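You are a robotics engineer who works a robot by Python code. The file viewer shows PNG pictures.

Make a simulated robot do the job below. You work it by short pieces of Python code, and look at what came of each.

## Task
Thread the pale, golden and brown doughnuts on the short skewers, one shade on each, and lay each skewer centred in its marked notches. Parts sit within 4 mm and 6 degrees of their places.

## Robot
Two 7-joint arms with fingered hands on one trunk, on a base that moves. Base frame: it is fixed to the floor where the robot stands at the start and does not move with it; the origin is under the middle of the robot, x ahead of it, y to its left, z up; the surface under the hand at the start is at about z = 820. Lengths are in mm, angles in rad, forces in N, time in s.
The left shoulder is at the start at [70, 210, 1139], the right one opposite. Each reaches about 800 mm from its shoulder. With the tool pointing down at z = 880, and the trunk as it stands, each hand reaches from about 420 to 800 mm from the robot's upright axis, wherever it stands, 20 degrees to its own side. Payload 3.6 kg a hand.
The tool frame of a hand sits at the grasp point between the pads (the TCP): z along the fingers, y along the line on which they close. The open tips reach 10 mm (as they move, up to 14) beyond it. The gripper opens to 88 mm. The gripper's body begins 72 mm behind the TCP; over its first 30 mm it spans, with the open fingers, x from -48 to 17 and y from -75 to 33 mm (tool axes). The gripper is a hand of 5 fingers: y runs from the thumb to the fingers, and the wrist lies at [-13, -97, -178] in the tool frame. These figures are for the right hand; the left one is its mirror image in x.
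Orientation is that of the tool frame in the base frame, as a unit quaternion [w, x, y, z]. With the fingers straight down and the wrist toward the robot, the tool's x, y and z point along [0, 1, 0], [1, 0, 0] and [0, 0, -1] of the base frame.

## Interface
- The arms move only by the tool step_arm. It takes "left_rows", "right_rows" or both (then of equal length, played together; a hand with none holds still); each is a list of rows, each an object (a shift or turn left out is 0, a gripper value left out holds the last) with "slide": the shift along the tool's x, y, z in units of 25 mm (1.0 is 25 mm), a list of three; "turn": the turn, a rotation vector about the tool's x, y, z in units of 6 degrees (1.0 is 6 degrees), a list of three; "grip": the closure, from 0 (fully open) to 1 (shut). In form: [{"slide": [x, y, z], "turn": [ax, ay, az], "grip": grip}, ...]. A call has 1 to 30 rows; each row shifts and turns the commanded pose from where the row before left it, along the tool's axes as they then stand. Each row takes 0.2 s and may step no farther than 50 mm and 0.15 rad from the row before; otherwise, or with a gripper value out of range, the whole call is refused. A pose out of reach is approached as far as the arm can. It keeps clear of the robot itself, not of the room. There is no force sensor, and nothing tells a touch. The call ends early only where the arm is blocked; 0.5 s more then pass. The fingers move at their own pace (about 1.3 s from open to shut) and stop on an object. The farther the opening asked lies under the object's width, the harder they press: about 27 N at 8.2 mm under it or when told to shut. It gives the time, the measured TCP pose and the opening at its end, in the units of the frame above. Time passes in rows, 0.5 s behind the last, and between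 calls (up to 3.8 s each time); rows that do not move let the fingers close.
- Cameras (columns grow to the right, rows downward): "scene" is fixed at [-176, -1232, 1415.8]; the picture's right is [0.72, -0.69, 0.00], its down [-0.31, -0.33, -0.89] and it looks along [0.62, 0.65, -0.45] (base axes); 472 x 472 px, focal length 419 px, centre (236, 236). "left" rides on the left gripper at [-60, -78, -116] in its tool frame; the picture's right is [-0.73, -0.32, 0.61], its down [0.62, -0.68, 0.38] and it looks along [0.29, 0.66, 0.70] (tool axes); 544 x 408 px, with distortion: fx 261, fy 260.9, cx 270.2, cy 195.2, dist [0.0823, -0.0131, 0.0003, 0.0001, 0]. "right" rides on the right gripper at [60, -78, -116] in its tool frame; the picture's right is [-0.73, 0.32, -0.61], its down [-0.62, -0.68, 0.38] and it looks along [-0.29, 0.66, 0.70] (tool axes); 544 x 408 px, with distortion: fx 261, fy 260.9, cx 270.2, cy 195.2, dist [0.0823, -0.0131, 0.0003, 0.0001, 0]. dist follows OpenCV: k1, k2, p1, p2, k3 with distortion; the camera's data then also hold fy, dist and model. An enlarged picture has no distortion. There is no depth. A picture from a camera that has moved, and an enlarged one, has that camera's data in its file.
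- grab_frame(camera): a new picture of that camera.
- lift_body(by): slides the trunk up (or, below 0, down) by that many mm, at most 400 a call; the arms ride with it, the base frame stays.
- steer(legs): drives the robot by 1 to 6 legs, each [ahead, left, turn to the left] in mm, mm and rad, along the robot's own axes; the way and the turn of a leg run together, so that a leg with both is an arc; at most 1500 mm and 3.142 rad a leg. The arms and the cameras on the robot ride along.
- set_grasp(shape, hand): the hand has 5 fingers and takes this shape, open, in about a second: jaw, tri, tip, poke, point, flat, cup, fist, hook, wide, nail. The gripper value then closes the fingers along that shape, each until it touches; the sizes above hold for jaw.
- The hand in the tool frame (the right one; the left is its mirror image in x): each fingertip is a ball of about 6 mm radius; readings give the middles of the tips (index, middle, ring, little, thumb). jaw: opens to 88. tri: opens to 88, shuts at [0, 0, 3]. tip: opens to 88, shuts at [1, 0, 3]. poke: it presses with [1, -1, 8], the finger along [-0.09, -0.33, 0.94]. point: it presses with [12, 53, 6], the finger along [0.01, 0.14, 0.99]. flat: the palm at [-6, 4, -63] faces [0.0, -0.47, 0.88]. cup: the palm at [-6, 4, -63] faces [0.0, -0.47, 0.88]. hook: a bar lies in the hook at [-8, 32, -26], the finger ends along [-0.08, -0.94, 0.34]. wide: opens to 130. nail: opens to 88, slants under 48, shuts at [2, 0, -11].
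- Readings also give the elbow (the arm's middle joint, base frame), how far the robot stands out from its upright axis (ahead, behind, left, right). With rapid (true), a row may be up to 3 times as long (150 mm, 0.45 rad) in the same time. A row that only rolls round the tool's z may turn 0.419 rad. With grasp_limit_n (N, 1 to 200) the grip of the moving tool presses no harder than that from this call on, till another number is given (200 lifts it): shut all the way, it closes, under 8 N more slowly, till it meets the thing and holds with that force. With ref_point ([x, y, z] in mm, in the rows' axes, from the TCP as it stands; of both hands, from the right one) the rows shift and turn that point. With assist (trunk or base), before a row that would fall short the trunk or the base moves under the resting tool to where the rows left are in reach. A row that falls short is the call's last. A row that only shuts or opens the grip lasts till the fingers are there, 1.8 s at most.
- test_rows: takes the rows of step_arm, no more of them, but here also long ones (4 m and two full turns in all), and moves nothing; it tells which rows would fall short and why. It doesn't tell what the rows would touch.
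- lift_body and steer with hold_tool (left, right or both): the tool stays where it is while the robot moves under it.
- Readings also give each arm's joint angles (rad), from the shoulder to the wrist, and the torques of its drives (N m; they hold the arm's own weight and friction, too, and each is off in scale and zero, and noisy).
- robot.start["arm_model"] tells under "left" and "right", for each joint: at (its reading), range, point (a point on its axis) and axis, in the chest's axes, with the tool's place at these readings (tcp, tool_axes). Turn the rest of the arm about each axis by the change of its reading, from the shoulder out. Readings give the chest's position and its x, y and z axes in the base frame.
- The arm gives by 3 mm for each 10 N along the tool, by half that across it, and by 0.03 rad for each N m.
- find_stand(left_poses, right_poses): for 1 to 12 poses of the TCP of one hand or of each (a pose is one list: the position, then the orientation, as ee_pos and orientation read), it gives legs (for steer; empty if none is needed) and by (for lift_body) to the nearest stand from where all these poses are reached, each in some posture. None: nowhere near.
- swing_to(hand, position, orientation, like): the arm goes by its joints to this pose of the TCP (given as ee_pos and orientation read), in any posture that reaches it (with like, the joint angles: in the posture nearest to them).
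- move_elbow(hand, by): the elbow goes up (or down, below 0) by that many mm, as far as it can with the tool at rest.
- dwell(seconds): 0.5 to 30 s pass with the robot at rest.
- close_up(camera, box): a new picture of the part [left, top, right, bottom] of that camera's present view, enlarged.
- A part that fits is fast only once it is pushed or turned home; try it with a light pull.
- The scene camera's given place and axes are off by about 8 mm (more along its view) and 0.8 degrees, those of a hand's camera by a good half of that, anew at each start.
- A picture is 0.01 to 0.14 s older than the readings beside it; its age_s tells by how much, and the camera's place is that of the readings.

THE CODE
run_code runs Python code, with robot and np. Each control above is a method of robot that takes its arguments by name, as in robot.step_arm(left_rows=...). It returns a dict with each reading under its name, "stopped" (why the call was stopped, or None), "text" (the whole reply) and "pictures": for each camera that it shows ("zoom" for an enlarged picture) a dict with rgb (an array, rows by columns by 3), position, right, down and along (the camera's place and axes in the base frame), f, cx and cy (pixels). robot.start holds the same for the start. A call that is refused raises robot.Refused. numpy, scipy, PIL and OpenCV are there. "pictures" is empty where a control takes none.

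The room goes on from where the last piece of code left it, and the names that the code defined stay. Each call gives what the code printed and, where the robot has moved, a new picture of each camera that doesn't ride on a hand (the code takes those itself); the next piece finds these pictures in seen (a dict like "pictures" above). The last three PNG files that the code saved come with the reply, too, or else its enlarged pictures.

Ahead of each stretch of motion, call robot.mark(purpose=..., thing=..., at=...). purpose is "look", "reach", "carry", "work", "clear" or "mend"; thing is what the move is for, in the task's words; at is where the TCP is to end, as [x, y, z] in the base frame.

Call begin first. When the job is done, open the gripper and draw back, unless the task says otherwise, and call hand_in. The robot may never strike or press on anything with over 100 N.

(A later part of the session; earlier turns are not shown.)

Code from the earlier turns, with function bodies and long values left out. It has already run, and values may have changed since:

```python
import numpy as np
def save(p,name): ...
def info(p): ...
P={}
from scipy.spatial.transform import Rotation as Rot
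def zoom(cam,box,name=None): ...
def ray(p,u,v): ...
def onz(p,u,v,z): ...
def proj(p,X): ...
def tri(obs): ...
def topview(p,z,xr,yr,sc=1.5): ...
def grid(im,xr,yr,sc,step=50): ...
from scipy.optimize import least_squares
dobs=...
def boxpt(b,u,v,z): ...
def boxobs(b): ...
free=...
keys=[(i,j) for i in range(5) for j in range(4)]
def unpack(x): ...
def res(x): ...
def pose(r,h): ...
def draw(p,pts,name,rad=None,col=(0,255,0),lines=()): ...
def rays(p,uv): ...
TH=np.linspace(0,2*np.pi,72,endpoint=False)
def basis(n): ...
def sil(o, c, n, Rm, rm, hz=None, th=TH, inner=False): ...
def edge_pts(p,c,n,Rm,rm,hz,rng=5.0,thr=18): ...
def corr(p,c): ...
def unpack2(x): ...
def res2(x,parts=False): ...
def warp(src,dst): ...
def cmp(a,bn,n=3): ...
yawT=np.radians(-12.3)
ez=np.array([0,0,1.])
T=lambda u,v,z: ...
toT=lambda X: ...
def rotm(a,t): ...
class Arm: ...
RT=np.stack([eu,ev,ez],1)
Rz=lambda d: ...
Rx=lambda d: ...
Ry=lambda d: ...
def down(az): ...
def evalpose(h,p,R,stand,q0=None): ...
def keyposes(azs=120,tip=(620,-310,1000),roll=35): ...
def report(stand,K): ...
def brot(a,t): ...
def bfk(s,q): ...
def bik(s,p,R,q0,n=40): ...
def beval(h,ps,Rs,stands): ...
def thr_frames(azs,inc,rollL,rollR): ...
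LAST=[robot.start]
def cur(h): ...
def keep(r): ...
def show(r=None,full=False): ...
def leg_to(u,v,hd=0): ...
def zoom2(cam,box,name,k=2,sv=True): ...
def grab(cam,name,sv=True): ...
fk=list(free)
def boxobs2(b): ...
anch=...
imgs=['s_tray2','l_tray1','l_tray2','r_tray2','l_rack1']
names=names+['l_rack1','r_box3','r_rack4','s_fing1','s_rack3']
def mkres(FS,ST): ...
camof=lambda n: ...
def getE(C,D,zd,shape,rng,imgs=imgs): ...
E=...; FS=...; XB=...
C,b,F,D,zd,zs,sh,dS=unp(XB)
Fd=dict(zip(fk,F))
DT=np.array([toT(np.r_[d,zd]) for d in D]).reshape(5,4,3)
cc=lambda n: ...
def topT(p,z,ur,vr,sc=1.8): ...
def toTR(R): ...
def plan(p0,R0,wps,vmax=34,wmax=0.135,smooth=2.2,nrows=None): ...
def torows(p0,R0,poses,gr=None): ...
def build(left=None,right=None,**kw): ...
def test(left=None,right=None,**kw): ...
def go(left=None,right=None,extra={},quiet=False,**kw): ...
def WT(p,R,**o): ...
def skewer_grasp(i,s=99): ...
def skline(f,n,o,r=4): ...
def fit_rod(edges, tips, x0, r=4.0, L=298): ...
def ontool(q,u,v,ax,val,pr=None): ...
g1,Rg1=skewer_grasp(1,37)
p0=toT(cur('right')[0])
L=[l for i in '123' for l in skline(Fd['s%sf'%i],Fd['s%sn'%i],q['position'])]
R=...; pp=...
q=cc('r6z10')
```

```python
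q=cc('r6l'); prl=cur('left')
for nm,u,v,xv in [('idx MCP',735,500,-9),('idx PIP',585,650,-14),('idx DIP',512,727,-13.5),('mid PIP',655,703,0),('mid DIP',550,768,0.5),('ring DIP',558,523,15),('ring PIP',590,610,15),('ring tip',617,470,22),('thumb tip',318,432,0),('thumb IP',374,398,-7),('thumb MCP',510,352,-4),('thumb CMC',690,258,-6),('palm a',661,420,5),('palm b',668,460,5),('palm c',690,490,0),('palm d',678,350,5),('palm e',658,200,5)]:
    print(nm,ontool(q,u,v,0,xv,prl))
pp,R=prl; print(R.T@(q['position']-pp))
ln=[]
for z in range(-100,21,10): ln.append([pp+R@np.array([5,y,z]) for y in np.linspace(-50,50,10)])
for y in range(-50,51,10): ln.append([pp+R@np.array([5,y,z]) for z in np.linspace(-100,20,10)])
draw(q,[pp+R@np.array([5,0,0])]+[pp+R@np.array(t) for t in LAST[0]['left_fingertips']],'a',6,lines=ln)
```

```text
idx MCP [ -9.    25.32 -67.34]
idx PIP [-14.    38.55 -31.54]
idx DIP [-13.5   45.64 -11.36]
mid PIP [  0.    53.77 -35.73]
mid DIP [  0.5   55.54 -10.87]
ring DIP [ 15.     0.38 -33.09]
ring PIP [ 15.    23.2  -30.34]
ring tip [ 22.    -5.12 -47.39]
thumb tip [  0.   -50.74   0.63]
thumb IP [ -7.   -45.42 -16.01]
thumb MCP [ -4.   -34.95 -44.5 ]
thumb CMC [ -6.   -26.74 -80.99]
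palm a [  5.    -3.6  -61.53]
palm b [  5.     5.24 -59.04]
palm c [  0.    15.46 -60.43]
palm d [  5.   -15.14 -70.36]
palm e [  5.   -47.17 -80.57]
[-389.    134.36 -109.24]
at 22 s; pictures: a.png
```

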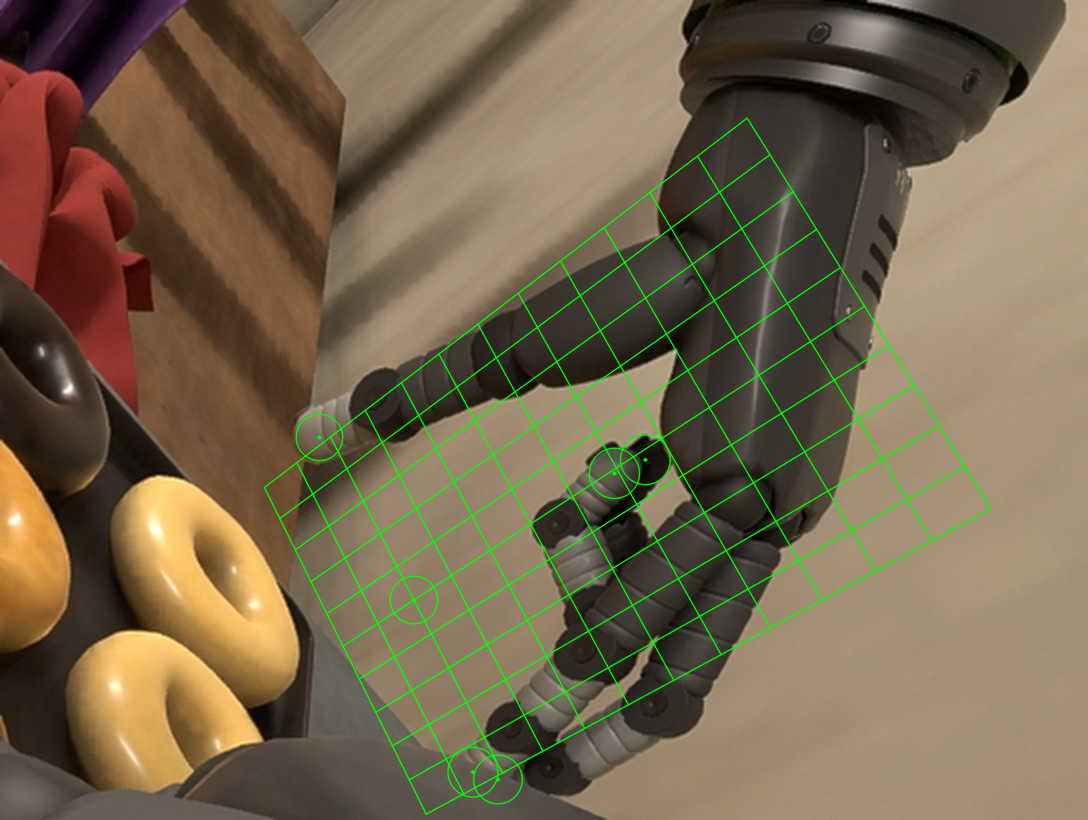

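```python
HK={0:np.array([[7.1,29.3,-12.5],[-9.4,33,-6.5],[-24.3,27,-12.6],[-40.3,21,-23.5]]),.5:np.array([[6.1,9.9,-27.2],[-8.5,11.1,-23.8],[-22.8,7.9,-27.3],[-36.7,4.3,-38.2]]),1:np.array([[6.1,1.3,-46.2],[-8,2.2,-44.3],[-22.9,.1,-46],[-37.5,-2.3,-52.7]])}
def tipsat(g): return HK[0]*2*(g-.5)*(g-1)-HK[.5]*4*g*(g-1)+HK[1]*2*g*(g-.5)
def dipoff(g): return np.array([0,15.5,-2.5])*2*(g-.5)*(g-1)-np.array([0,14,7])*4*g*(g-1)+np.array([0,4,15])*2*g*(g-.5)
def rodframe(phi,sig,psi):
    a=np.array([1,np.tan(np.radians(psi)),np.tan(np.radians(sig))]); a/=np.linalg.norm(a)
    n=np.array([0,-np.sin(np.radians(phi)),np.cos(np.radians(phi))]); n-=a*(n@a); n/=np.linalg.norm(n)
    return np.stack([a,np.cross(n,a),n],1)   # rod axes (along, left, down) in the tool frame
def hookreport(phi,sig,psi,c):
    M=rodframe(phi,sig,psi); f=lambda X:(np.array(X)-c)@M
    print('phi',phi,'sig',sig)
    for g in (0,.25,.5,.75,1): print(g,'tips',np.round(f(tipsat(g))).tolist(),'dips',np.round(f(tipsat(g)+dipoff(g))).tolist())
    ax=np.array([0,.602,.798]); e1,e2,_=basis(ax); ring=np.array([-13,-97,-178])+78*ax+44*(np.cos(TH)[:,None]*e1+np.sin(TH)[:,None]*e2); fr=f(ring)
    print('flange low',fr[fr[:,2].argmax()],'wrist',f([-13,-97,-178]),'cam',f([60,-78,-116]),'thumb',f([39.4,41,-36]),f([39,28,-46]),'heel',f([-10,-47,-80]),f([-35,-45,-82]),'PIPs',f([6,50,-37]),f([-9,55,-35]),f([6,28,-27]),'palm',f([-37,8,-60]))
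for phi,sig in ((25,12),(20,12),(20,16)): hookreport(phi,sig,3,np.array([6,21,-33.]))
```

```text
phi 25 sig 12
0 tips [[6.0, 16.0, 14.0], [-9.0, 24.0, 21.0], [-25.0, 18.0, 20.0], [-43.0, 10.0, 16.0]] dips [[6.0, 29.0, 5.0], [-9.0, 37.0, 12.0], [-25.0, 31.0, 11.0], [-43.0, 23.0, 7.0]]
0.25 tips [[3.0, 3.0, 13.0], [-11.0, 9.0, 19.0], [-26.0, 5.0, 19.0], [-43.0, -2.0, 13.0]] dips [[4.0, 18.0, 8.0], [-9.0, 24.0, 14.0], [-25.0, 20.0, 14.0], [-42.0, 13.0, 9.0]]
0.5 tips [[1.0, -8.0, 10.0], [-13.0, -3.0, 15.0], [-28.0, -5.0, 16.0], [-44.0, -11.0, 10.0]] dips [[3.0, 8.0, 10.0], [-11.0, 12.0, 15.0], [-25.0, 10.0, 16.0], [-41.0, 4.0, 10.0]]
0.75 tips [[-2.0, -16.0, 5.0], [-15.0, -13.0, 9.0], [-30.0, -14.0, 10.0], [-45.0, -19.0, 5.0]] dips [[1.0, -3.0, 10.0], [-12.0, 1.0, 14.0], [-27.0, -0.0, 15.0], [-42.0, -5.0, 11.0]]
1 tips [[-4.0, -23.0, -3.0], [-17.0, -20.0, 1.0], [-32.0, -20.0, 2.0], [-48.0, -23.0, -0.0]] dips [[-0.0, -13.0, 8.0], [-14.0, -10.0, 12.0], [-29.0, -10.0, 14.0], [-44.0, -13.0, 11.0]]
flange low [ -43.2  -114.95    0.49] wrist [ -54.71 -164.07  -73.46] cam [  30.45 -130.99  -39.  ] thumb [ 33.03  12.16 -16.91] [ 29.9   -3.65 -20.  ] heel [-28.87 -78.56  -9.18] [-53.6 -74.2  -7.7] PIPs [  0.65  24.36 -16.22] [-13.33  31.73 -14.16] [1.6  8.8  2.24] palm [-48.28 -17.13 -11.09]
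phi 20 sig 12
0 tips [[6.0, 15.0, 16.0], [-9.0, 22.0, 23.0], [-25.0, 16.0, 22.0], [-43.0, 9.0, 17.0]] dips [[6.0, 28.0, 8.0], [-9.0, 36.0, 15.0], [-25.0, 30.0, 14.0], [-43.0, 22.0, 9.0]]
0.25 tips [[3.0, 2.0, 13.0], [-11.0, 7.0, 20.0], [-26.0, 4.0, 19.0], [-43.0, -3.0, 13.0]] dips [[4.0, 18.0, 10.0], [-9.0, 23.0, 16.0], [-25.0, 19.0, 16.0], [-42.0, 13.0, 10.0]]
0.5 tips [[1.0, -8.0, 9.0], [-13.0, -4.0, 15.0], [-28.0, -7.0, 15.0], [-44.0, -12.0, 9.0]] dips [[3.0, 7.0, 11.0], [-11.0, 11.0, 16.0], [-25.0, 9.0, 16.0], [-41.0, 3.0, 10.0]]
0.75 tips [[-2.0, -17.0, 3.0], [-15.0, -13.0, 8.0], [-30.0, -15.0, 9.0], [-45.0, -19.0, 4.0]] dips [[1.0, -4.0, 10.0], [-12.0, -0.0, 14.0], [-27.0, -2.0, 15.0], [-42.0, -6.0, 10.0]]
1 tips [[-4.0, -23.0, -5.0], [-17.0, -20.0, -1.0], [-32.0, -20.0, 1.0], [-48.0, -23.0, -2.0]] dips [[-0.0, -14.0, 7.0], [-14.0, -11.0, 11.0], [-29.0, -12.0, 13.0], [-44.0, -14.0, 10.0]]
flange low [ -43.2  -114.55   -9.59] wrist [ -54.71 -157.    -87.57] cam [  30.45 -127.06  -50.34] thumb [ 33.03  13.59 -15.78] [ 29.9   -1.88 -20.24] heel [-28.87 -77.45 -16.04] [-53.6  -73.24 -14.18] PIPs [  0.65  25.69 -14.02] [-13.33  32.85 -11.32] [1.6  8.57 3.01] palm [-48.28 -16.09 -12.55]
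phi 20 sig 16
0 tips [[7.0, 14.0, 15.0], [-7.0, 22.0, 23.0], [-23.0, 17.0, 23.0], [-42.0, 10.0, 20.0]] dips [[7.0, 28.0, 7.0], [-7.0, 36.0, 15.0], [-23.0, 30.0, 15.0], [-42.0, 24.0, 12.0]]
0.25 tips [[4.0, 2.0, 13.0], [-9.0, 8.0, 20.0], [-25.0, 4.0, 21.0], [-42.0, -2.0, 16.0]] dips [[6.0, 18.0, 10.0], [-8.0, 23.0, 17.0], [-23.0, 20.0, 17.0], [-41.0, 14.0, 12.0]]
0.5 tips [[1.0, -8.0, 9.0], [-12.0, -4.0, 15.0], [-27.0, -6.0, 17.0], [-43.0, -11.0, 12.0]] dips [[4.0, 7.0, 10.0], [-9.0, 11.0, 17.0], [-24.0, 9.0, 18.0], [-41.0, 4.0, 13.0]]
0.75 tips [[-2.0, -17.0, 3.0], [-15.0, -13.0, 9.0], [-29.0, -14.0, 11.0], [-45.0, -18.0, 7.0]] dips [[2.0, -3.0, 10.0], [-11.0, 0.0, 15.0], [-26.0, -1.0, 17.0], [-42.0, -5.0, 13.0]]
1 tips [[-5.0, -23.0, -5.0], [-17.0, -19.0, 0.0], [-32.0, -20.0, 3.0], [-48.0, -22.0, 1.0]] dips [[-0.0, -14.0, 7.0], [-13.0, -10.0, 12.0], [-28.0, -11.0, 15.0], [-44.0, -13.0, 13.0]]
flange low [ -50.19 -112.5    -5.86] wrist [ -64.09 -155.99  -82.87] cam [  24.01 -127.99  -51.46] thumb [ 32.25  12.71 -17.98] [ 28.45  -2.7  -22.14] heel [-31.72 -76.79 -13.65] [-56.17 -71.96 -10.21] PIPs [  0.36  25.61 -14.18] [-13.24  33.12 -10.63] [2.   8.54 2.84] palm [-49.37 -14.95  -9.28]
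at 22 s; pictures: none, as the robot has not moved
```

```python
def rodW(a):
    a=np.array(a,float)/np.linalg.norm(a); n=-ez+a*a[2]; n/=np.linalg.norm(n); return np.stack([a,np.cross(n,a),n],1)
CH=np.array([6,14,-40.5])
def hookpose(cw,a,phi=15,sig=17,psi=5,c=CH):
    R=rodW(a)@rodframe(phi,sig,psi).T; return np.array(cw)-R@c,R
hookreport(15,17,5,CH)
f1,n1=toT(Fd['s1f']),toT(Fd['s1n']); a1=(n1-f1); a1[2]=0; a1/=np.linalg.norm(a1)
ZH=930.
cw=f1+63*a1; cw[2]=ZH
pH,RH=hookpose(cw,a1); print(pH,RH)
gL=f1+150*a1; gL[2]=zs+2.5; RgL=np.stack([-a1,np.cross(-ez,-a1),-ez],1); print(gL,RgL)
wl=[WT([790,-40,925],down(-58),grip=0.66),WT(gL+[0,25,62],Rz(8)@RgL),WT(gL+[0,0,40],RgL,v=22)]
wr=[WT(pH,RH,grip=0.0)]
test(left=wl,right=wr)
robot.mark(purpose='reach',thing='skewer',at=T(*gL).tolist())
go(left=wl,right=wr); show(full=True)
zoom2('left',[200,100,544,408],'l7z',sv=False); q=cc('l7z'); pp,R=cur('left')
L=[l for i in '12' for l in skline(Fd['s%sf'%i],Fd['s%sn'%i],q['position'])]
draw(q,[pp+R@np.array(t) for t in LAST[0]['left_fingertips']],'l7z',6,lines=L)
grab('right','r7');
```

```text
phi 15 sig 17
0 tips [[10.0, 22.0, 21.0], [-3.0, 29.0, 30.0], [-20.0, 24.0, 30.0], [-39.0, 18.0, 26.0]] dips [[11.0, 36.0, 14.0], [-3.0, 43.0, 23.0], [-19.0, 39.0, 23.0], [-38.0, 33.0, 19.0]]
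0.25 tips [[7.0, 9.0, 18.0], [-6.0, 15.0, 26.0], [-22.0, 12.0, 26.0], [-39.0, 7.0, 21.0]] dips [[9.0, 25.0, 16.0], [-4.0, 31.0, 23.0], [-20.0, 28.0, 24.0], [-37.0, 23.0, 19.0]]
0.5 tips [[4.0, -1.0, 13.0], [-9.0, 4.0, 20.0], [-24.0, 2.0, 21.0], [-41.0, -2.0, 16.0]] dips [[7.0, 15.0, 16.0], [-6.0, 19.0, 22.0], [-21.0, 17.0, 24.0], [-38.0, 13.0, 18.0]]
0.75 tips [[0.0, -8.0, 7.0], [-12.0, -5.0, 13.0], [-27.0, -5.0, 15.0], [-43.0, -8.0, 10.0]] dips [[5.0, 4.0, 14.0], [-8.0, 8.0, 20.0], [-23.0, 7.0, 22.0], [-39.0, 4.0, 18.0]]
1 tips [[-3.0, -14.0, -2.0], [-15.0, -10.0, 4.0], [-30.0, -10.0, 6.0], [-46.0, -12.0, 5.0]] dips [[2.0, -6.0, 11.0], [-11.0, -2.0, 16.0], [-26.0, -2.0, 19.0], [-42.0, -4.0, 17.0]]
flange low [-55.21 -99.88  -9.5 ] wrist [ -67.42 -137.86  -89.65] cam [  21.79 -115.7   -56.73] thumb [ 35.39  21.49 -12.26] [ 31.01   6.61 -17.6 ] heel [-31.84 -65.65 -14.59] [-56.08 -60.22 -10.61] PIPs [ 4.02 35.21 -7.23] [-9.27 42.91 -2.99] [ 5.1  16.79  8.38] palm [-47.16  -3.76  -5.21]
[ 720.09 -247.42  887.06] [[-0.96 -0.05 -0.28]
 [-0.13  0.96  0.26]
 [ 0.26  0.29 -0.92]]
[ 638.1  -242.86  850.03] [[ 1.   -0.03 -0.  ]
 [-0.03 -1.   -0.  ]
 [-0.    0.   -1.  ]]
rows 15
every row is in reach
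left fingertips at the last pose, as now bent (base frame): [[551.0, -418.0, 886.0], [565.0, -423.0, 885.0], [592.0, -373.0, 934.0], [602.0, -375.0, 940.0], [583.0, -324.0, 887.0]]
right fingertips at the last pose, as now bent (base frame): [[654.0, -407.0, 931.0], [667.0, -408.0, 926.0], [682.0, -411.0, 924.0], [696.0, -416.0, 925.0], [630.0, -363.0, 941.0]]
left rows 15 err mm(T) [0.9  6.57 1.47] deg [-1.72 -0.04  1.55] open 32.3 elbow [ 553.  120. 1172.] q [1.494, 0.401, -1.909, 1.689, 1.745, -0.574, -0.459]
right rows 15 err mm(T) [-3.48 -8.7  -5.06] deg [ 1.77 -1.    2.95] open 40.0 elbow [ 525. -503. 1078.] q [1.082, 0.457, -1.264, 0.969, 2.187, -1.358, -1.37]
t 25.2 stopped None base [150.1, -225.4, -0.204] chest [150.6, -223.9, 1204.6]
  left T [ 639.01 -236.3   891.5 ] open 32.3 elbowT [ 553.  120. 1172.] q [1.494, 0.401, -1.909, 1.689, 1.745, -0.574, -0.459]
    tips [[-7.5, 20.9, 3.2], [6.6, 20.8, 2.9], [20.1, -9.9, -52.7], [30.5, -5.7, -52.1], [-0.3, -21.8, 2.3]] tq [9.0, -14.0, 9.68, 5.64, 0.9, 3.27, -0.26]
  right T [ 716.61 -256.12  882.  ] open 40.0 elbowT [ 525. -503. 1078.] q [1.082, 0.457, -1.264, 0.969, 2.187, -1.358, -1.37]
    tips [[6.5, 27.2, -14.4], [-8.7, 30.6, -9.6], [-22.3, 26.3, -12.9], [-39.1, 17.7, -25.4], [61.0, 18.0, -28.3]] tq [19.14, -17.18, 10.18, 8.77, 6.05, 3.41, 2.08]
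at 25 s; pictures: scene, l7z.png, r7.png
```

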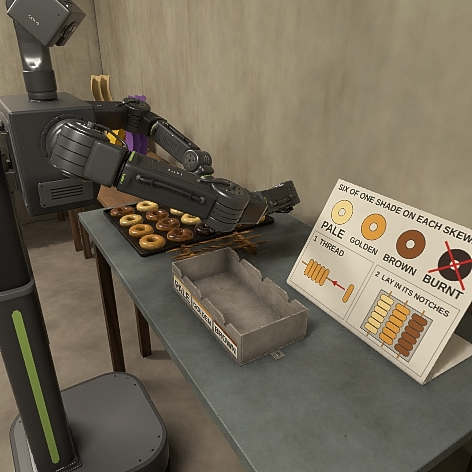

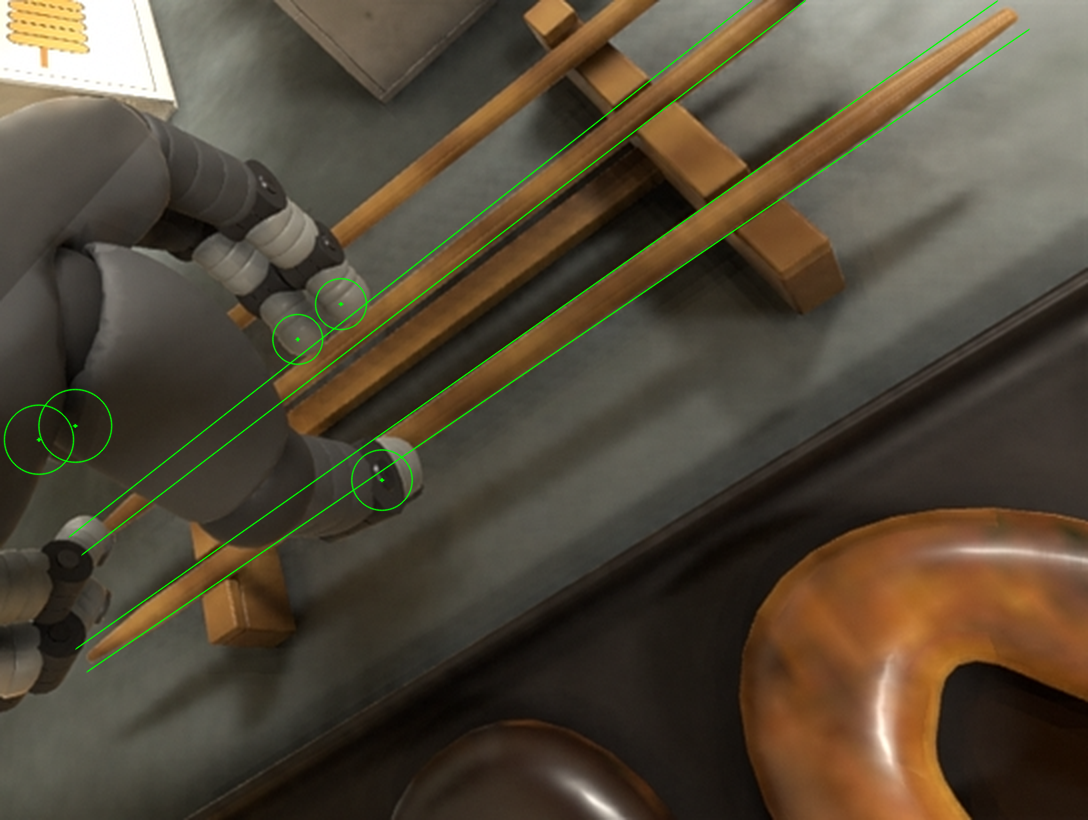

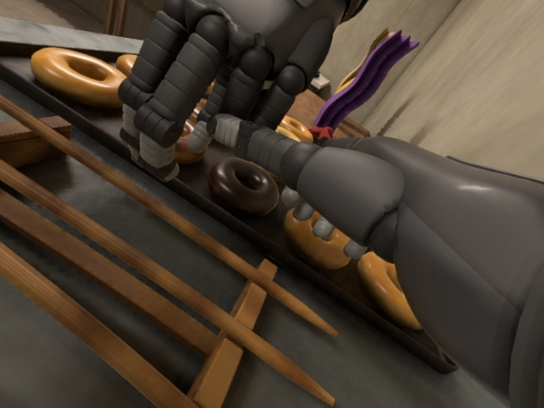

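```python
robot.mark(purpose='mend',thing='hands clear of each other',at=T(639,-205,892).tolist())
pl_,Rl_=cur('left'); pr_,Rr_=cur('right')
rowsL=torows(pl_,Rl_,[(pl_+T(0,d,0),Rl_) for d in (8,20,32,38)])
rowsR=torows(pr_,Rr_,[(pr_+T(0.8*d,-d,0),Rr_) for d in (2,6,10,12)])
r=keep(robot.step_arm(left_rows=rowsL,right_rows=rowsR)); show(full=True)
grab('right','r8'); grab('left','l8');
```

```text
t 26.7 stopped None base [150.1, -225.4, -0.204] chest [150.6, -223.9, 1205.1]
  left T [ 638.33 -205.02  889.8 ] open 32.3 elbowT [ 545.  142. 1172.] q [1.492, 0.475, -1.904, 1.721, 1.777, -0.628, -0.546]
    tips [[-7.5, 20.9, 3.2], [6.6, 20.8, 2.9], [21.6, -5.8, -44.5], [29.3, -7.0, -52.5], [-0.3, -21.8, 2.3]] tq [13.38, 0.22, 6.67, 0.02, 0.21, 0.33, -0.05]
  right T [ 728.21 -260.96  886.6 ] open 40.0 elbowT [ 531. -503. 1088.] q [1.138, 0.456, -1.346, 0.937, 2.236, -1.326, -1.34]
    tips [[6.5, 27.2, -14.4], [-8.7, 30.6, -9.6], [-22.3, 26.3, -12.9], [-39.1, 17.7, -25.4], [36.5, 44.3, -36.8]] tq [15.75, 1.23, 5.17, 1.88, 0.54, -0.04, 0.08]
at 27 s; pictures: scene, r8.png, l8.png
```

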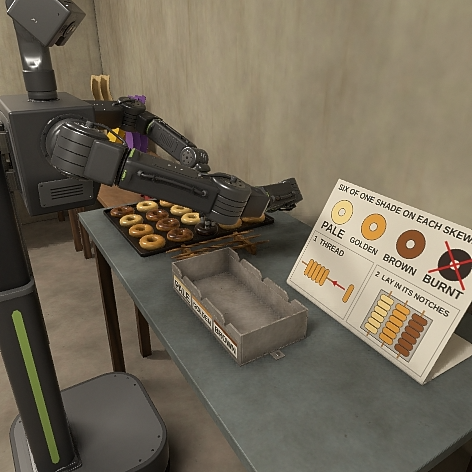

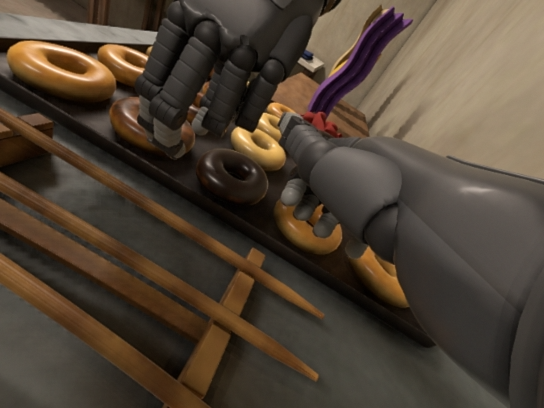

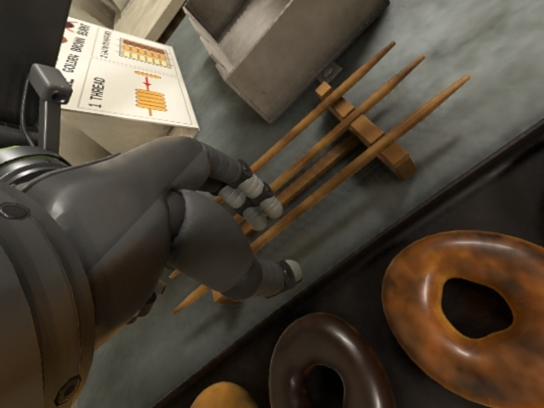

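```python
def chain(pts,rad,step=6):
    o=[]
    for (a,ra),(c,rc) in zip(zip(pts,rad),zip(pts[1:],rad[1:])):
        a=np.array(a,float);c=np.array(c,float); n=max(1,int(np.linalg.norm(c-a)/step))
        for t in np.linspace(0,1,n+1): o.append([*(a+(c-a)*t),ra+(rc-ra)*t])
    return o
def handmodel(h,shape,g):
    S=[]
    for xp in (-33,-14,4): S+=chain([(xp,-45,-100),(xp,2,-76),(xp,20,-72)],[17,15,12],8)
    S+=chain([(-13,-66,-137),(-13,-97,-178)],[44,58],15)+[[60,-82,-122,27],[50,-90,-145,18]]
    mcp=[(5,25,-66),(-9,28,-66),(-23,22,-66),(-37,15,-68)]
    if shape=='hook':
        tp=tipsat(g); dp=tp+dipoff(g)
        for i in range(4):
            pip=np.array([tp[i,0],0,0])+(np.array([0,51,-37])*(1-g)+np.array([0,28,-27])*g)+(np.array([0,0,0]),np.array([0,3,2]),np.array([0,-3,0]),np.array([0,-10,-8]))[i]
            S+=chain([mcp[i],pip,dp[i],tp[i]],[8,8,7,6.5])
        S+=chain([(6,-27,-81),(18,-12,-72),(30,2,-63),(40,28,-46),(39,42,-36)],[11,14,10,9,7])
    else:
        w=6.5+43.2*(1-g)
        fl=[(7,0),(-7,1)] if shape=='tri' else [(5,0),(-9,1),(-23,2),(-36,3)]
        for xf,i in fl:
            dz=(0,0,-2,-13)[i]; ex=(0,12,10,0)[i]*(1-0.5*g)
            S+=chain([mcp[i],(xf,27+0.27*(w-6)+ex,-32+dz*.6),(xf,12+0.78*(w-6)+ex*.7,-12+dz),(xf,w,2.7+dz)],[8,8,7,6.5])
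        if shape=='tri':
            S+=chain([mcp[2],(-22,23,-30),(-22,0,-32),(-22,-5,-45)],[8,8,7,6.5])+chain([mcp[3],(-36,18,-37),(-33,-2,-38),(-31,-7,-51)],[8,8,7,6.5])
        S+=chain([(6,-27,-81),(4,-27-0.1*(w-20),-63),(3,-23-0.28*(w-6),-45),(0,-13-0.75*(w-6),-16),(0,-w,2)],[11,14,10,8.5,7])
    S=np.array(S)
    if h=='left': S[:,0]*=-1
    return S
def place(S,p,R): return np.c_[S[:,:3]@R.T+p,S[:,3]]
def sdbox(X,c,hs):
    d=np.abs(X-c)-hs; return np.linalg.norm(np.maximum(d,0),axis=1)+np.minimum(d.max(1),0)
ON=set(keys)
BC=toT(np.r_[b[:2],b[3]]); BR=Rz(np.degrees(b[2]-yawT)); print(BC)
def envd(S,skip=()):
    X=S[:,:3]@RT; r=S[:,3]; o={}
    o['table']=sdbox(X,np.array([680,-450,805]),np.array([332,700,17]))-r
    o['rim']=np.minimum.reduce([sdbox(X,np.array([uu,3.5,828]),np.array([2.5,195,6.5])) for uu in (434,913.5)]+[sdbox(X,np.array([674,vv,828]),np.array([242,2.5,6.5])) for vv in (-189.5,197)])-r
    o['tray']=sdbox(X,np.array([674,3.5,822]),np.array([240,193,2.4]))-r
    dd=[np.hypot(np.hypot(*(X[:,:2]-DT[k][:2]).T)-27,X[:,2]-zd)-13.5 for k in ON if k not in skip]
    o['dn']=np.minimum.reduce(dd)-r
    o['rack']=np.minimum(sdbox(X,np.array([549,-279,835]),np.array([7.5,60,12.6])),sdbox(X,np.array([727.5,-286,835]),np.array([7.5,60,12.6])))-r
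    Y=(X-BC)@BR
    o['box']=np.minimum.reduce([sdbox(Y,np.array([s*81.7,0,38.2]),np.array([1.6,164.4,38.2])) for s in (1,-1)]+[sdbox(Y,np.array([0,s*162.8,38.2]),np.array([83.3,1.6,38.2])) for s in (1,-1)])-r
    Z=(X-[708.5,-519,824])@Ry(29.5); o['sign']=sdbox(Z,np.array([2,-212,150]),np.array([2,214,150]))-r
    return {k:v.min() for k,v in o.items()}
def ssd(A,B): return (np.linalg.norm(A[:,None,:3]-B[None,:,:3],axis=2)-A[:,None,3]-B[None,:,3]).min()
EST={h:cur(h) for h in('left','right')}; GR={'left':0.66,'right':0.0}
EST['left']=(T(638.2,-204.9,890),cur('left')[1]); EST['right']=(T(729.0,-260.2,886.8),cur('right')[1])
LOAD={'left':None,'right':None}
def upd(h,p,R,gain=0.3):
    pm,Rm=cur(h); EST[h]=(p+gain*(pm-p),Rot.from_rotvec(gain*Rot.from_matrix(Rm@R.T).as_rotvec()).as_matrix()@R)
def build(left=None,right=None,**kw):
    W={h:w for h,w in(('left',left),('right',right)) if w}
    n=max(len(plan(*EST[h],w,**kw)[0]) for h,w in W.items())
    PL={h:plan(*EST[h],w,nrows=n,**kw) for h,w in W.items()}
    return {h+'_rows':torows(*EST[h],*PL[h]) for h in W},W,PL,n
def clearance(PL,n,skip=()):
    out={}; g=dict(GR); prev=dict(EST)
    for k in range(n):
        for t in (0.5,1.0):
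            S={}
            for h in('left','right'):
                if h in PL:
                    p1,R1=PL[h][0][k]; p0,R0=PL[h][0][k-1] if k else EST[h]
                    p=p0+(p1-p0)*t; R=R0@Rot.from_rotvec(t*Rot.from_matrix(R0.T@R1).as_rotvec()).as_matrix()
                    if PL[h][1][k] is not None: g[h]+=np.clip(PL[h][1][k]-g[h],-0.077,0.077)
                else: p,R=EST[h]
                S[h]=place(handmodel(h,LAST[0][h+'_shape'],g[h]),p,R)
                if LOAD[h] is not None: S[h+'L']=place(LOAD[h],p,R)
            d={'hands':ssd(S['left'],S['right'])}
            if 'rightL' in S: d['l-skewer']=ssd(S['left'],S['rightL'])
            if 'leftL' in S: d['lload-r']=ssd(S['leftL'],S['right'])
            if 'leftL' in S and 'rightL' in S: d['loads']=ssd(S['leftL'],S['rightL'])
            for h in S:
                if h.replace('L','') in PL:
                    for kk,v in envd(S[h],skip).items(): d[h+'-'+kk]=v
            for kk,v in d.items():
                if kk not in out or v<out[kk][0]: out[kk]=(round(float(v),1),k)
    return {k:v for k,v in out.items() if v[0]<30}
def test(left=None,right=None,skip=(),**kw):
    a,W,PL,n=build(left,right,**kw); t=robot.test_rows(**a)['text']; print('rows',n,t.split('\n')[0] if 'every row' in t else t,clearance(PL,n,skip))
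def run(a,ends,extra={}):
    r=keep(robot.step_arm(**a,**extra))
    for h,(pe,Re) in ends.items():
        p,R=cur(h); upd(h,pe,Re)
        for row in a[h+'_rows']:
            if 'grip' in row: GR[h]=row['grip']
        print(h,'rows',len(a[h+'_rows']),'err',toT(p-pe),'deg',np.degrees(Rot.from_matrix(R@Re.T).as_rotvec())@RT,'open',r[h+'_opening'],'elbow',np.round(toT(np.array(r[h+'_elbow']))),'q',r[h+'_joint angles'],'tq',r[h+'_joint torques'])
    if r['stopped']: raise Exception('stopped: '+str(r['stopped']))
    return r
def go(left=None,right=None,extra={},tail=None,skip=(),minc=2.0,ignore=(),**kw):
    a,W,PL,n=build(left,right,**kw)
    t=robot.test_rows(**a)['text']
    if 'every row is in reach' not in t: raise Exception(t)
    c=clearance(PL,n,skip); print('clear',c)
    bad={k:v for k,v in c.items() if v[0]<minc and k not in ignore}
    if bad: raise Exception('too close '+str(bad))
    if tail:
        m=max(len(v) for v in tail.values())
        for h in W: a[h+'_rows']+=tail.get(h,[])+[{'slide':[0,0,0]}]*(m-len(tail.get(h,[])))
    return run(a,{h:(w[-1][0],w[-1][1]) for h,w in W.items()},extra)
# check the model on the mishap and on the handover pose
def hh(pl,Rl,gl,pr,Rr,gr): return ssd(place(handmodel('left','tri',gl),pl,Rl),place(handmodel('right','hook',gr),pr,Rr))
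print('mishap pose',hh(gL+[0,0,40],RgL,.66,pH,RH,0))
for sc_,sl_ in ((63,150),(58,152),(60,155)):
    cw=f1+sc_*a1; cw[2]=ZH; pH,RH=hookpose(cw,a1); g_=f1+sl_*a1; g_[2]=ZH+2.5
    print(sc_,sl_,[round(hh(g_,RgL,gl,pH,RH,gr),1) for gl,gr in((.9,0),(.9,1),(.6,1))],[round(hh(g_+[0,0,dz],RgL,.6,pH,RH,1),1) for dz in (-60,-40,-20,20,40)])
```

```text
[ 524.98 -552.33  822.24]
mishap pose 5.787045744919535
63 150 [np.float64(15.9), np.float64(15.9), np.float64(15.9)] [np.float64(-1.8), np.float64(7.4), np.float64(6.6), np.float64(31.1), np.float64(44.9)]
58 152 [np.float64(21.1), np.float64(21.1), np.float64(21.1)] [np.float64(5.1), np.float64(12.6), np.float64(13.5), np.float64(35.5), np.float64(51.0)]
60 155 [np.float64(21.9), np.float64(21.9), np.float64(21.9)] [np.float64(6.1), np.float64(13.4), np.float64(14.5), np.float64(36.1), np.float64(51.8)]
at 27 s; pictures: none, as the robot has not moved
```

```python
SC,SL=61,152
cw=f1+(SC-25)*a1+[0,3,0]; cw[2]=ZH; pH,RH=hookpose(cw,a1)
gL=f1+SL*a1; gL[2]=zs+2.5
wl=[WT(gL+[0,4,38],RgL,v=18),WT(gL+[0,0,22],RgL,v=14)]
wr=[WT(pH,RH,v=18),WT(pH,RH,t=1.5)]
test(left=wl,right=wr)
robot.mark(purpose='reach',thing='skewer',at=T(*gL).tolist())
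go(left=wl,right=wr,minc=4)
zoom2('left',[200,40,544,340],'l9z',sv=False); q=cc('l9z'); pp,R=cur('left')
L=[l for i in '12' for l in skline(Fd['s%sf'%i],Fd['s%sn'%i],q['position'])]
draw(q,[pp+R@np.array(t) for t in LAST[0]['left_fingertips']],'l9z',6,lines=L)
zoom2('right',[0,0,400,330],'r9z',sv=False); q=cc('r9z')
L=[l for i in '12' for l in skline(Fd['s%sf'%i],Fd['s%sn'%i],q['position'])]
draw(q,[pp+R@np.array(t) for t in LAST[0]['left_fingertips']],'r9z',6,lines=L)
```

```text
rows 6 every row is in reach {'hands': (13.1, 0)}
clear {'hands': (13.1, 0)}
left rows 6 err [ 0.59 -0.24 -0.73] deg [ 0.24 -0.09 -0.07] open 32.3 elbow [ 556.  106. 1162.] q [1.461, 0.349, -1.929, 1.634, 1.738, -0.585, -0.487] tq [14.12, -0.58, 6.36, 0.33, 0.11, 0.45, -0.02]
right rows 6 err [-2.36 -0.34 -0.56] deg [ 0.25  0.09 -0.19] open 40.0 elbow [ 540. -473. 1093.] q [1.157, 0.346, -1.33, 0.756, 2.236, -1.374, -1.388] tq [16.33, 0.09, 4.74, 1.66, 0.66, -0.21, -0.01]
at 29 s; pictures: scene, l9z.png, r9z.png
```

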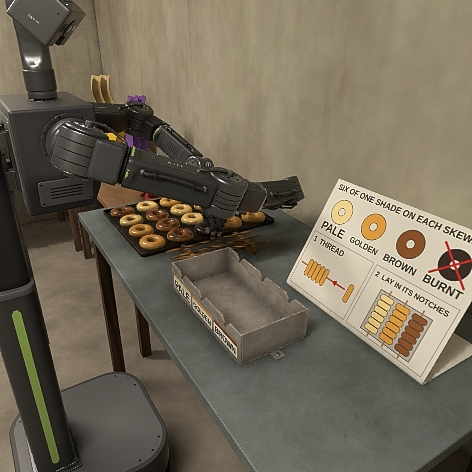

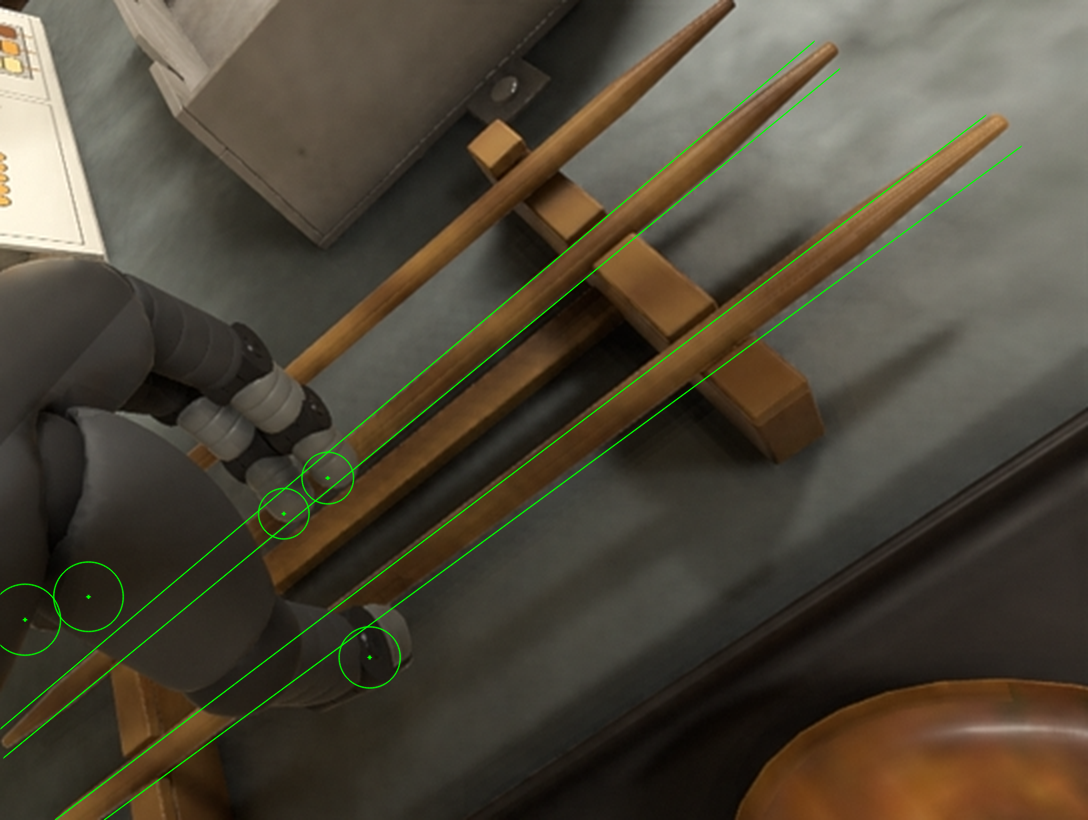

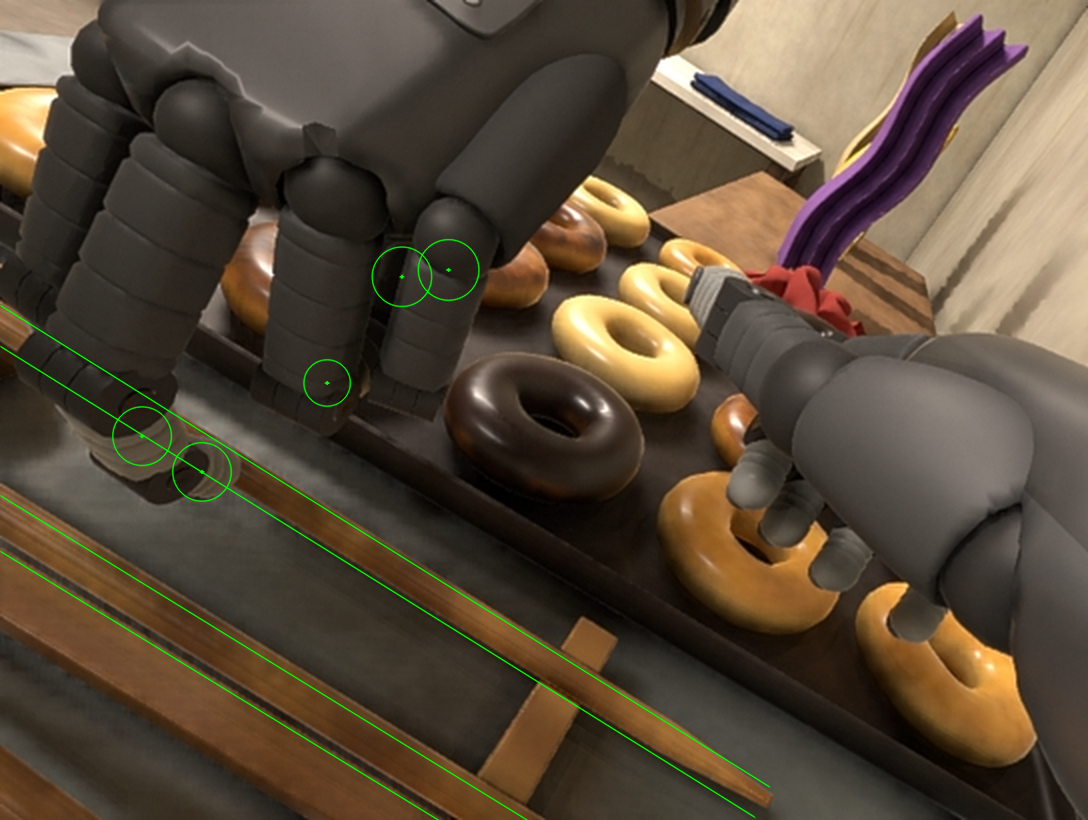

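```python
zoom2('left',[215,140,345,330],'l9f',sv=False); q=cc('l9f'); pp,R=cur('left')
draw(q,[pp+R@np.array(t) for t in LAST[0]['left_fingertips']],'l9f',6.3)
zoom2('left',[300,40,544,230],'l9r');
```

```text
at 29 s; pictures: l9f.png, l9r.png
```

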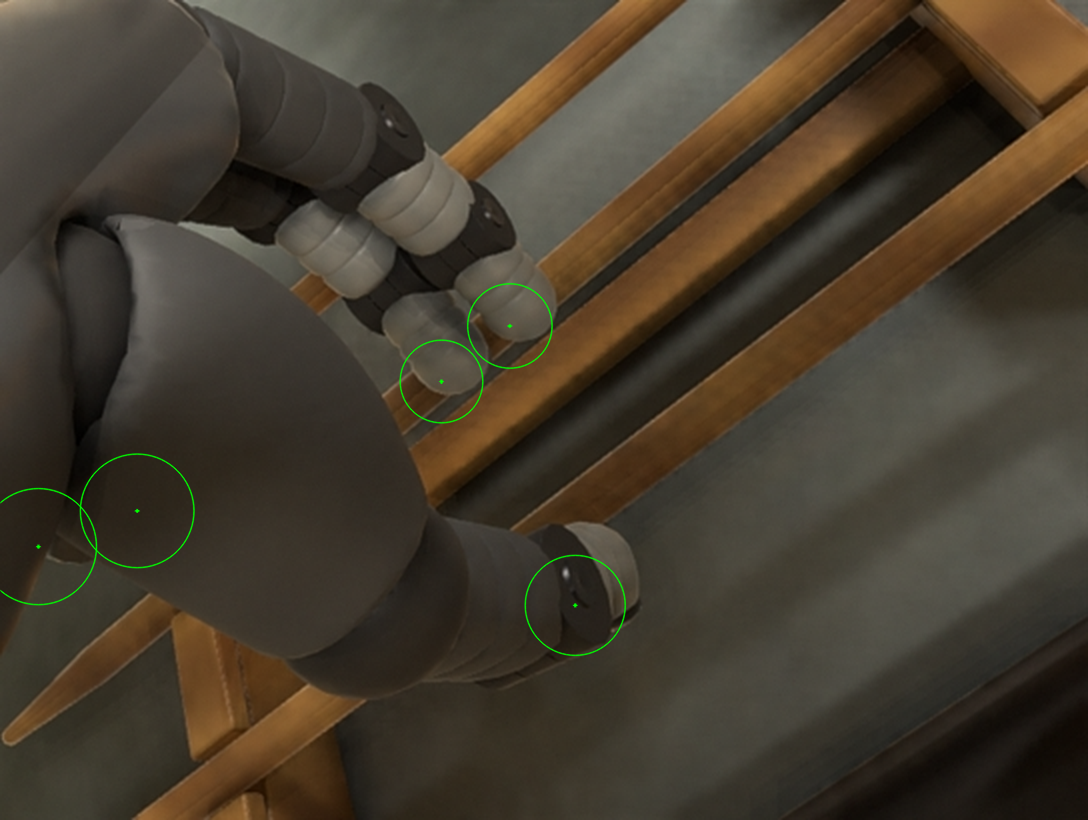

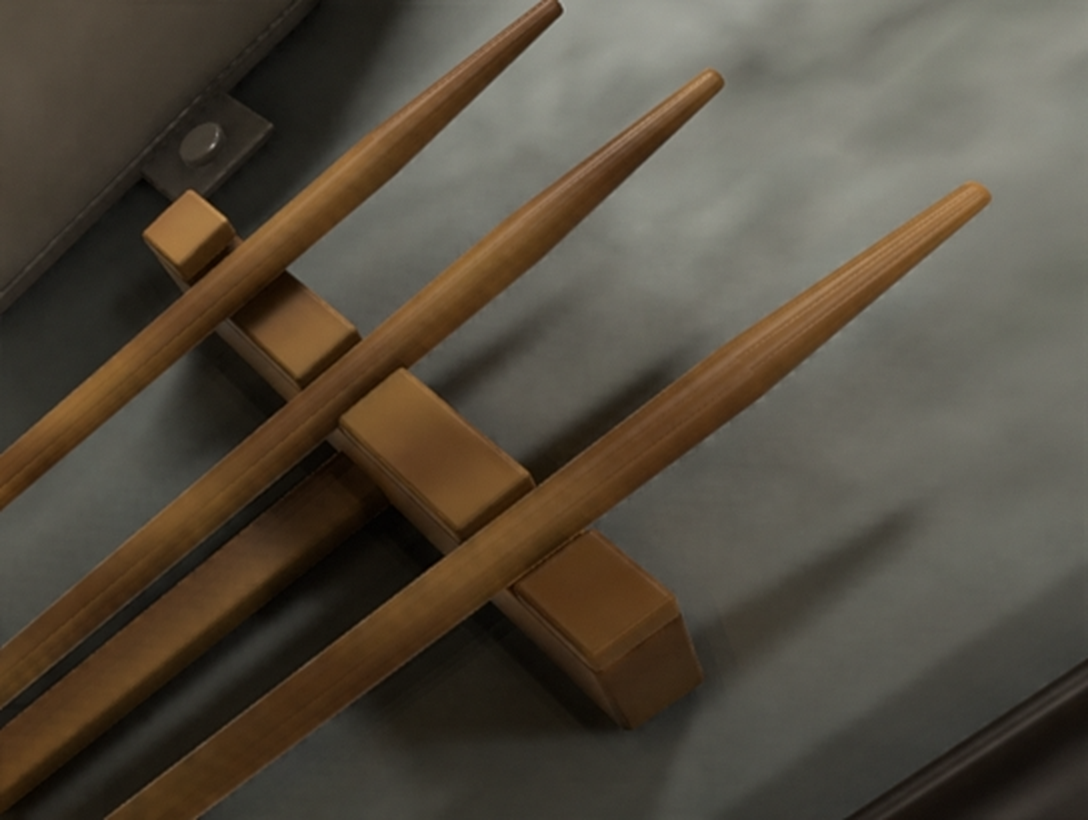

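```python
free['s1n']+=[('l9r',981,194),('l7z',1010,16),('l9z',998,124)]
free['s2n']+=[('l9r',712,81)]
free['s2f']+=[('l9f',9,738)]
free['s1f']+=[('l7z',94,656),('r5z',441,705),('r9z',768,797)]
free['s3f']+=[('r2z',864,784)]
free['bar3']=[('l9r',676,597),('r_rack2',275,334),('s_box1',187,62)]
free['bar4']=[('l9r',597,657),('r_rack2',306,316),('s_box1',228,52)]
free['bar5']=[('l9r',192,190),('r_rack2',571,678)]
free['bar6']=[('l9r',143,234),('r_rack2',597,652)]
free['bar1']+=[('r5z',305,518),('r9z',617,637)]
fk0=fk; fk=list(free)
def A_(n,h,i,uv,s):
    rd=P[n]['rd']; pp,R=pose(rd,h); return (n,pp+R@np.array(rd[h+'_fingertips'][i]),uv,s)
anch+=[A_('l9f','left',0,(517,299),6),A_('l9f','left',1,(446,353),6),A_('l9f','left',4,(590,572),10),A_('r6z5','right',0,(466,520),6),A_('r6z5','right',1,(529,588),6),A_('r6z5','right',2,(608,655),6),A_('r4z','right',1,(810,627),5),A_('r4z','right',0,(762,591),5)]
imgs=imgs+['l2z']
STN={'l_rack1':2,'r_box3':3,'r_rack4':3,'l2z':4,'r2z':5,'r5z':6,'l7z':7,'l9r':8,'l9f':8,'l9z':8,'r9z':9}
allnames=sorted(set(names+list(STN)+['r6z5','r4z']))
def unp(x):
    n=30+3*len(fk)
    return dict(scene=np.r_[x[0:6],x[n+45]],left=np.r_[x[6:12],x[n+46]],right=np.r_[x[12:18],x[n+47]]),x[18:30],x[30:n].reshape(-1,3),x[n:n+40].reshape(-1,2),x[n+40],x[n+41],x[n+42:n+45],x[n+48:].reshape(-1,6)
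def rs(x,parts=False):
    C,b,F,D,zd,zs,sh,dS=unp(x); r={}; Q={};Q0={}
    for n in allnames:
        c=C[camof(n)].copy()
        if any(n==a[0] for a in anch): Q0[n]=corr(P[n],c)
        if camof(n)!='scene': c[:6]+=dS[STN.get(n,0 if n[0]=='l' else 1)]
        Q[n]=corr(P[n],c)
    r['edge']=np.concatenate([((proj(Q[n],sil(Q[n]['position'],np.r_[D[ki],zd],[0,0,1],sh[0]-sh[1],sh[1],sh[2],th))-e)*nr).sum(1)/8 for n,ki,e,nr,th in E])
    r['cen']=np.concatenate([(proj(Q[n],[*D[keys.index(k)],zd])[0]-uv)/8 for n,o in dobs.items() for k,uv in o.items()])
    r['box']=np.concatenate([(proj(Q[n],boxpt(b,*pt))[0]-uv)/2 for n,uv,pt in boxobs2(b)])
    r['free']=np.concatenate([(proj(Q[n],X)[0]-(u,v))/2 for k,X in zip(fk,F) for n,u,v in free[k]])
    r['z']=np.array([(X[2]-(zs if k[0] in 'sb' else b[3]))/0.7 for k,X in zip(fk,F) if k!='signbl'])
    r['anch']=np.concatenate([(proj(Q0[n],X)[0]-uv)/s for n,X,uv,s in anch])
    r['prior']=np.r_[C['scene']/[.8,.8,.8,8,8,14,FS],C['left']/[.5,.5,.5,4,4,6,FS],C['right']/[.5,.5,.5,4,4,6,FS],(b[3]-820)/10,(dS/np.array([.15,.15,.15,.8,.8,.8])).ravel()]
    return r if parts else np.concatenate(list(r.values()))
F0=np.array([Fd[k] if k in Fd else onz(cc(free[k][0][0]),*free[k][0][1:],847.5) for k in fk])
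xx=np.r_[XB[:30],F0.ravel(),D.ravel(),zd,zs,sh,0,0,0,np.zeros(60)]
E=getE(C,D,zd,(sh[0]-sh[1],sh[1],sh[2]),3,imgs); E=[e for e in E if not(e[0]=='l2z' and keys[e[1]] in[(4,0)])]
res_={}
for FS in (0.01,1.5):
    s3=least_squares(rs,xx,x_scale='jac',max_nfev=12,loss='soft_l1'); xx=s3.x; res_[FS]=xx.copy()
    C_,b_,F_,D_,zd_,zs_,sh_,dS=unp(xx); rp=rs(xx,True)
    print('---',FS,s3.cost);print(C_);print('box',b_,np.degrees(b_[2]));print({k:toT(v) for k,v in zip(fk,F_)});print(zd_,zs_,sh_);print(dS)
    print({k:(round(float(np.sqrt(np.mean(v**2))),2),round(float(np.abs(v).max()),2)) for k,v in rp.items()}); print(rp['anch'].reshape(-1,2).T)
```

```text
--- 0.01 142.6739482512903
{'scene': array([ 0.95,  0.62, -0.01,  6.81, -0.67, -4.68, -0.  ]), 'left': array([ 0.03, -0.27, -0.02,  0.55,  0.92, -8.29,  0.  ]), 'right': array([-0.05,  0.19, -0.09, -1.74, -1.88,  0.8 , -0.  ])}
box [ 395.3  -651.73   -0.23  821.81  166.77  329.13   76.46   57.05    3.06  104.77    5.09   16.03] -12.955882793897414
{'s1n': array([ 489.77, -238.25,  847.11]), 's2n': array([ 488.92, -277.88,  846.87]), 's1f': array([ 788.34, -246.43,  847.02]), 's2f': array([ 787.79, -286.01,  846.87]), 's3f': array([ 786.64, -326.56,  847.1 ]), 's3n': array([ 487.76, -318.18,  847.22]), 'tabFL': array([1009.03,  249.22,  821.65]), 'bar1': array([ 735.1 , -225.72,  847.39]), 'bar2': array([ 731.8 , -344.94,  847.08]), 'signbl': array([ 708.87, -518.73,  825.23]), 'bar3': array([ 544.3 , -220.98,  847.67]), 'bar4': array([ 555.12, -221.04,  847.46]), 'bar5': array([ 540.81, -339.44,  847.38]), 'bar6': array([ 552.22, -340.14,  847.45])}
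836.928226555324 847.2152808636108 [40.12 15.61 12.76]
[[ 0.02  0.08 -0.03  0.45 -0.64  0.49]
 [ 0.02  0.02 -0.01 -0.11 -0.35 -0.4 ]
 [-0.02 -0.09 -0.1  -0.12 -0.01  0.1 ]
 [-0.06  0.02 -0.03 -0.07  0.39  0.19]
 [ 0.03 -0.05  0.01 -0.56 -0.01 -0.26]
 [ 0.07 -0.03  0.   -0.21 -0.44  0.25]
 [-0.03 -0.01  0.   -0.11  0.24 -0.07]
 [ 0.04 -0.07  0.03 -0.6  -0.5  -0.69]
 [-0.02 -0.03  0.06 -0.41  0.81  0.04]
 [ 0.01 -0.07  0.04 -0.89 -0.08 -0.03]]
{'edge': (0.29, 1.02), 'cen': (0.34, 1.3), 'box': (0.74, 3.44), 'free': (0.44, 1.68), 'z': (0.34, 0.65), 'anch': (1.17, 3.19), 'prior': (0.44, 1.38)}
[[-0.07  0.21  0.86  2.03  1.16  0.45  0.25  0.16  1.13 -0.96 -0.68  0.06 -0.19  0.4  -0.94  0.77 -0.07  0.63 -0.24 -0.22]
 [-0.48  0.18 -2.44 -0.7  -1.11 -3.19 -1.77 -0.74 -0.81  0.66  1.16  0.72  2.69  2.85  1.59  0.24 -0.22  0.41  0.25  0.74]]
--- 1.5 141.6603128447128
{'scene': array([ 0.97,  0.64, -0.01,  6.52, -0.45,  0.48, -0.48]), 'left': array([ 0.05, -0.26, -0.03,  0.43,  1.12, -9.41,  0.44]), 'right': array([-0.04,  0.18, -0.07, -1.66, -1.85,  1.37, -0.15])}
box [ 395.34 -651.56   -0.23  822.    166.68  328.91   76.29   56.9     3.06  104.7     5.09   16.02] -12.97223865664686
{'s1n': array([ 489.72, -238.08,  847.19]), 's2n': array([ 488.94, -277.78,  846.94]), 's1f': array([ 788.37, -246.29,  847.09]), 's2f': array([ 787.78, -285.88,  846.94]), 's3f': array([ 786.69, -326.39,  847.12]), 's3n': array([ 487.83, -318.08,  847.26]), 'tabFL': array([1009.03,  249.28,  821.86]), 'bar1': array([ 735.2 , -225.58,  847.44]), 'bar2': array([ 731.88, -344.8 ,  847.08]), 'signbl': array([ 708.94, -518.59,  825.15]), 'bar3': array([ 544.32, -220.8 ,  847.71]), 'bar4': array([ 555.17, -220.88,  847.5 ]), 'bar5': array([ 540.95, -339.39,  847.4 ]), 'bar6': array([ 552.37, -340.08,  847.47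])}
837.0677625556173 847.2586701005171 [40.13 16.58 13.09]
[[ 0.05  0.08 -0.03  0.42 -0.54  0.27]
 [ 0.03  0.01 -0.01 -0.09 -0.38 -0.38]
 [-0.03 -0.07 -0.09 -0.15  0.01 -0.03]
 [-0.07  0.01 -0.02 -0.15  0.38  0.22]
 [ 0.02 -0.07  0.01 -0.68  0.03 -0.15]
 [ 0.08 -0.03 -0.   -0.15 -0.46  0.24]
 [-0.03 -0.01 -0.   -0.07  0.22 -0.06]
 [ 0.03 -0.08  0.03 -0.67 -0.47 -0.63]
 [-0.03 -0.04  0.06 -0.43  0.77  0.2 ]
 [ 0.01 -0.06  0.04 -0.83 -0.08 -0.03]]
{'edge': (0.29, 1.07), 'cen': (0.34, 1.29), 'box': (0.73, 3.48), 'free': (0.43, 1.61), 'z': (0.32, 0.64), 'anch': (1.16, 3.51), 'prior': (0.45, 1.57)}
[[-0.09  0.21  0.77  2.13  1.27  0.44  0.17  0.16  1.14 -0.91 -0.54  0.18 -0.11  0.5  -0.9   0.75 -0.06  0.68 -0.27 -0.27]
 [-0.5   0.18 -2.27 -0.82 -1.24 -3.51 -1.76 -0.7  -0.75  0.52  1.02  0.59  2.53  2.67  1.38  0.24 -0.19  0.46  0.27  0.75]]
at 29 s; pictures: none, as the robot has not moved
```

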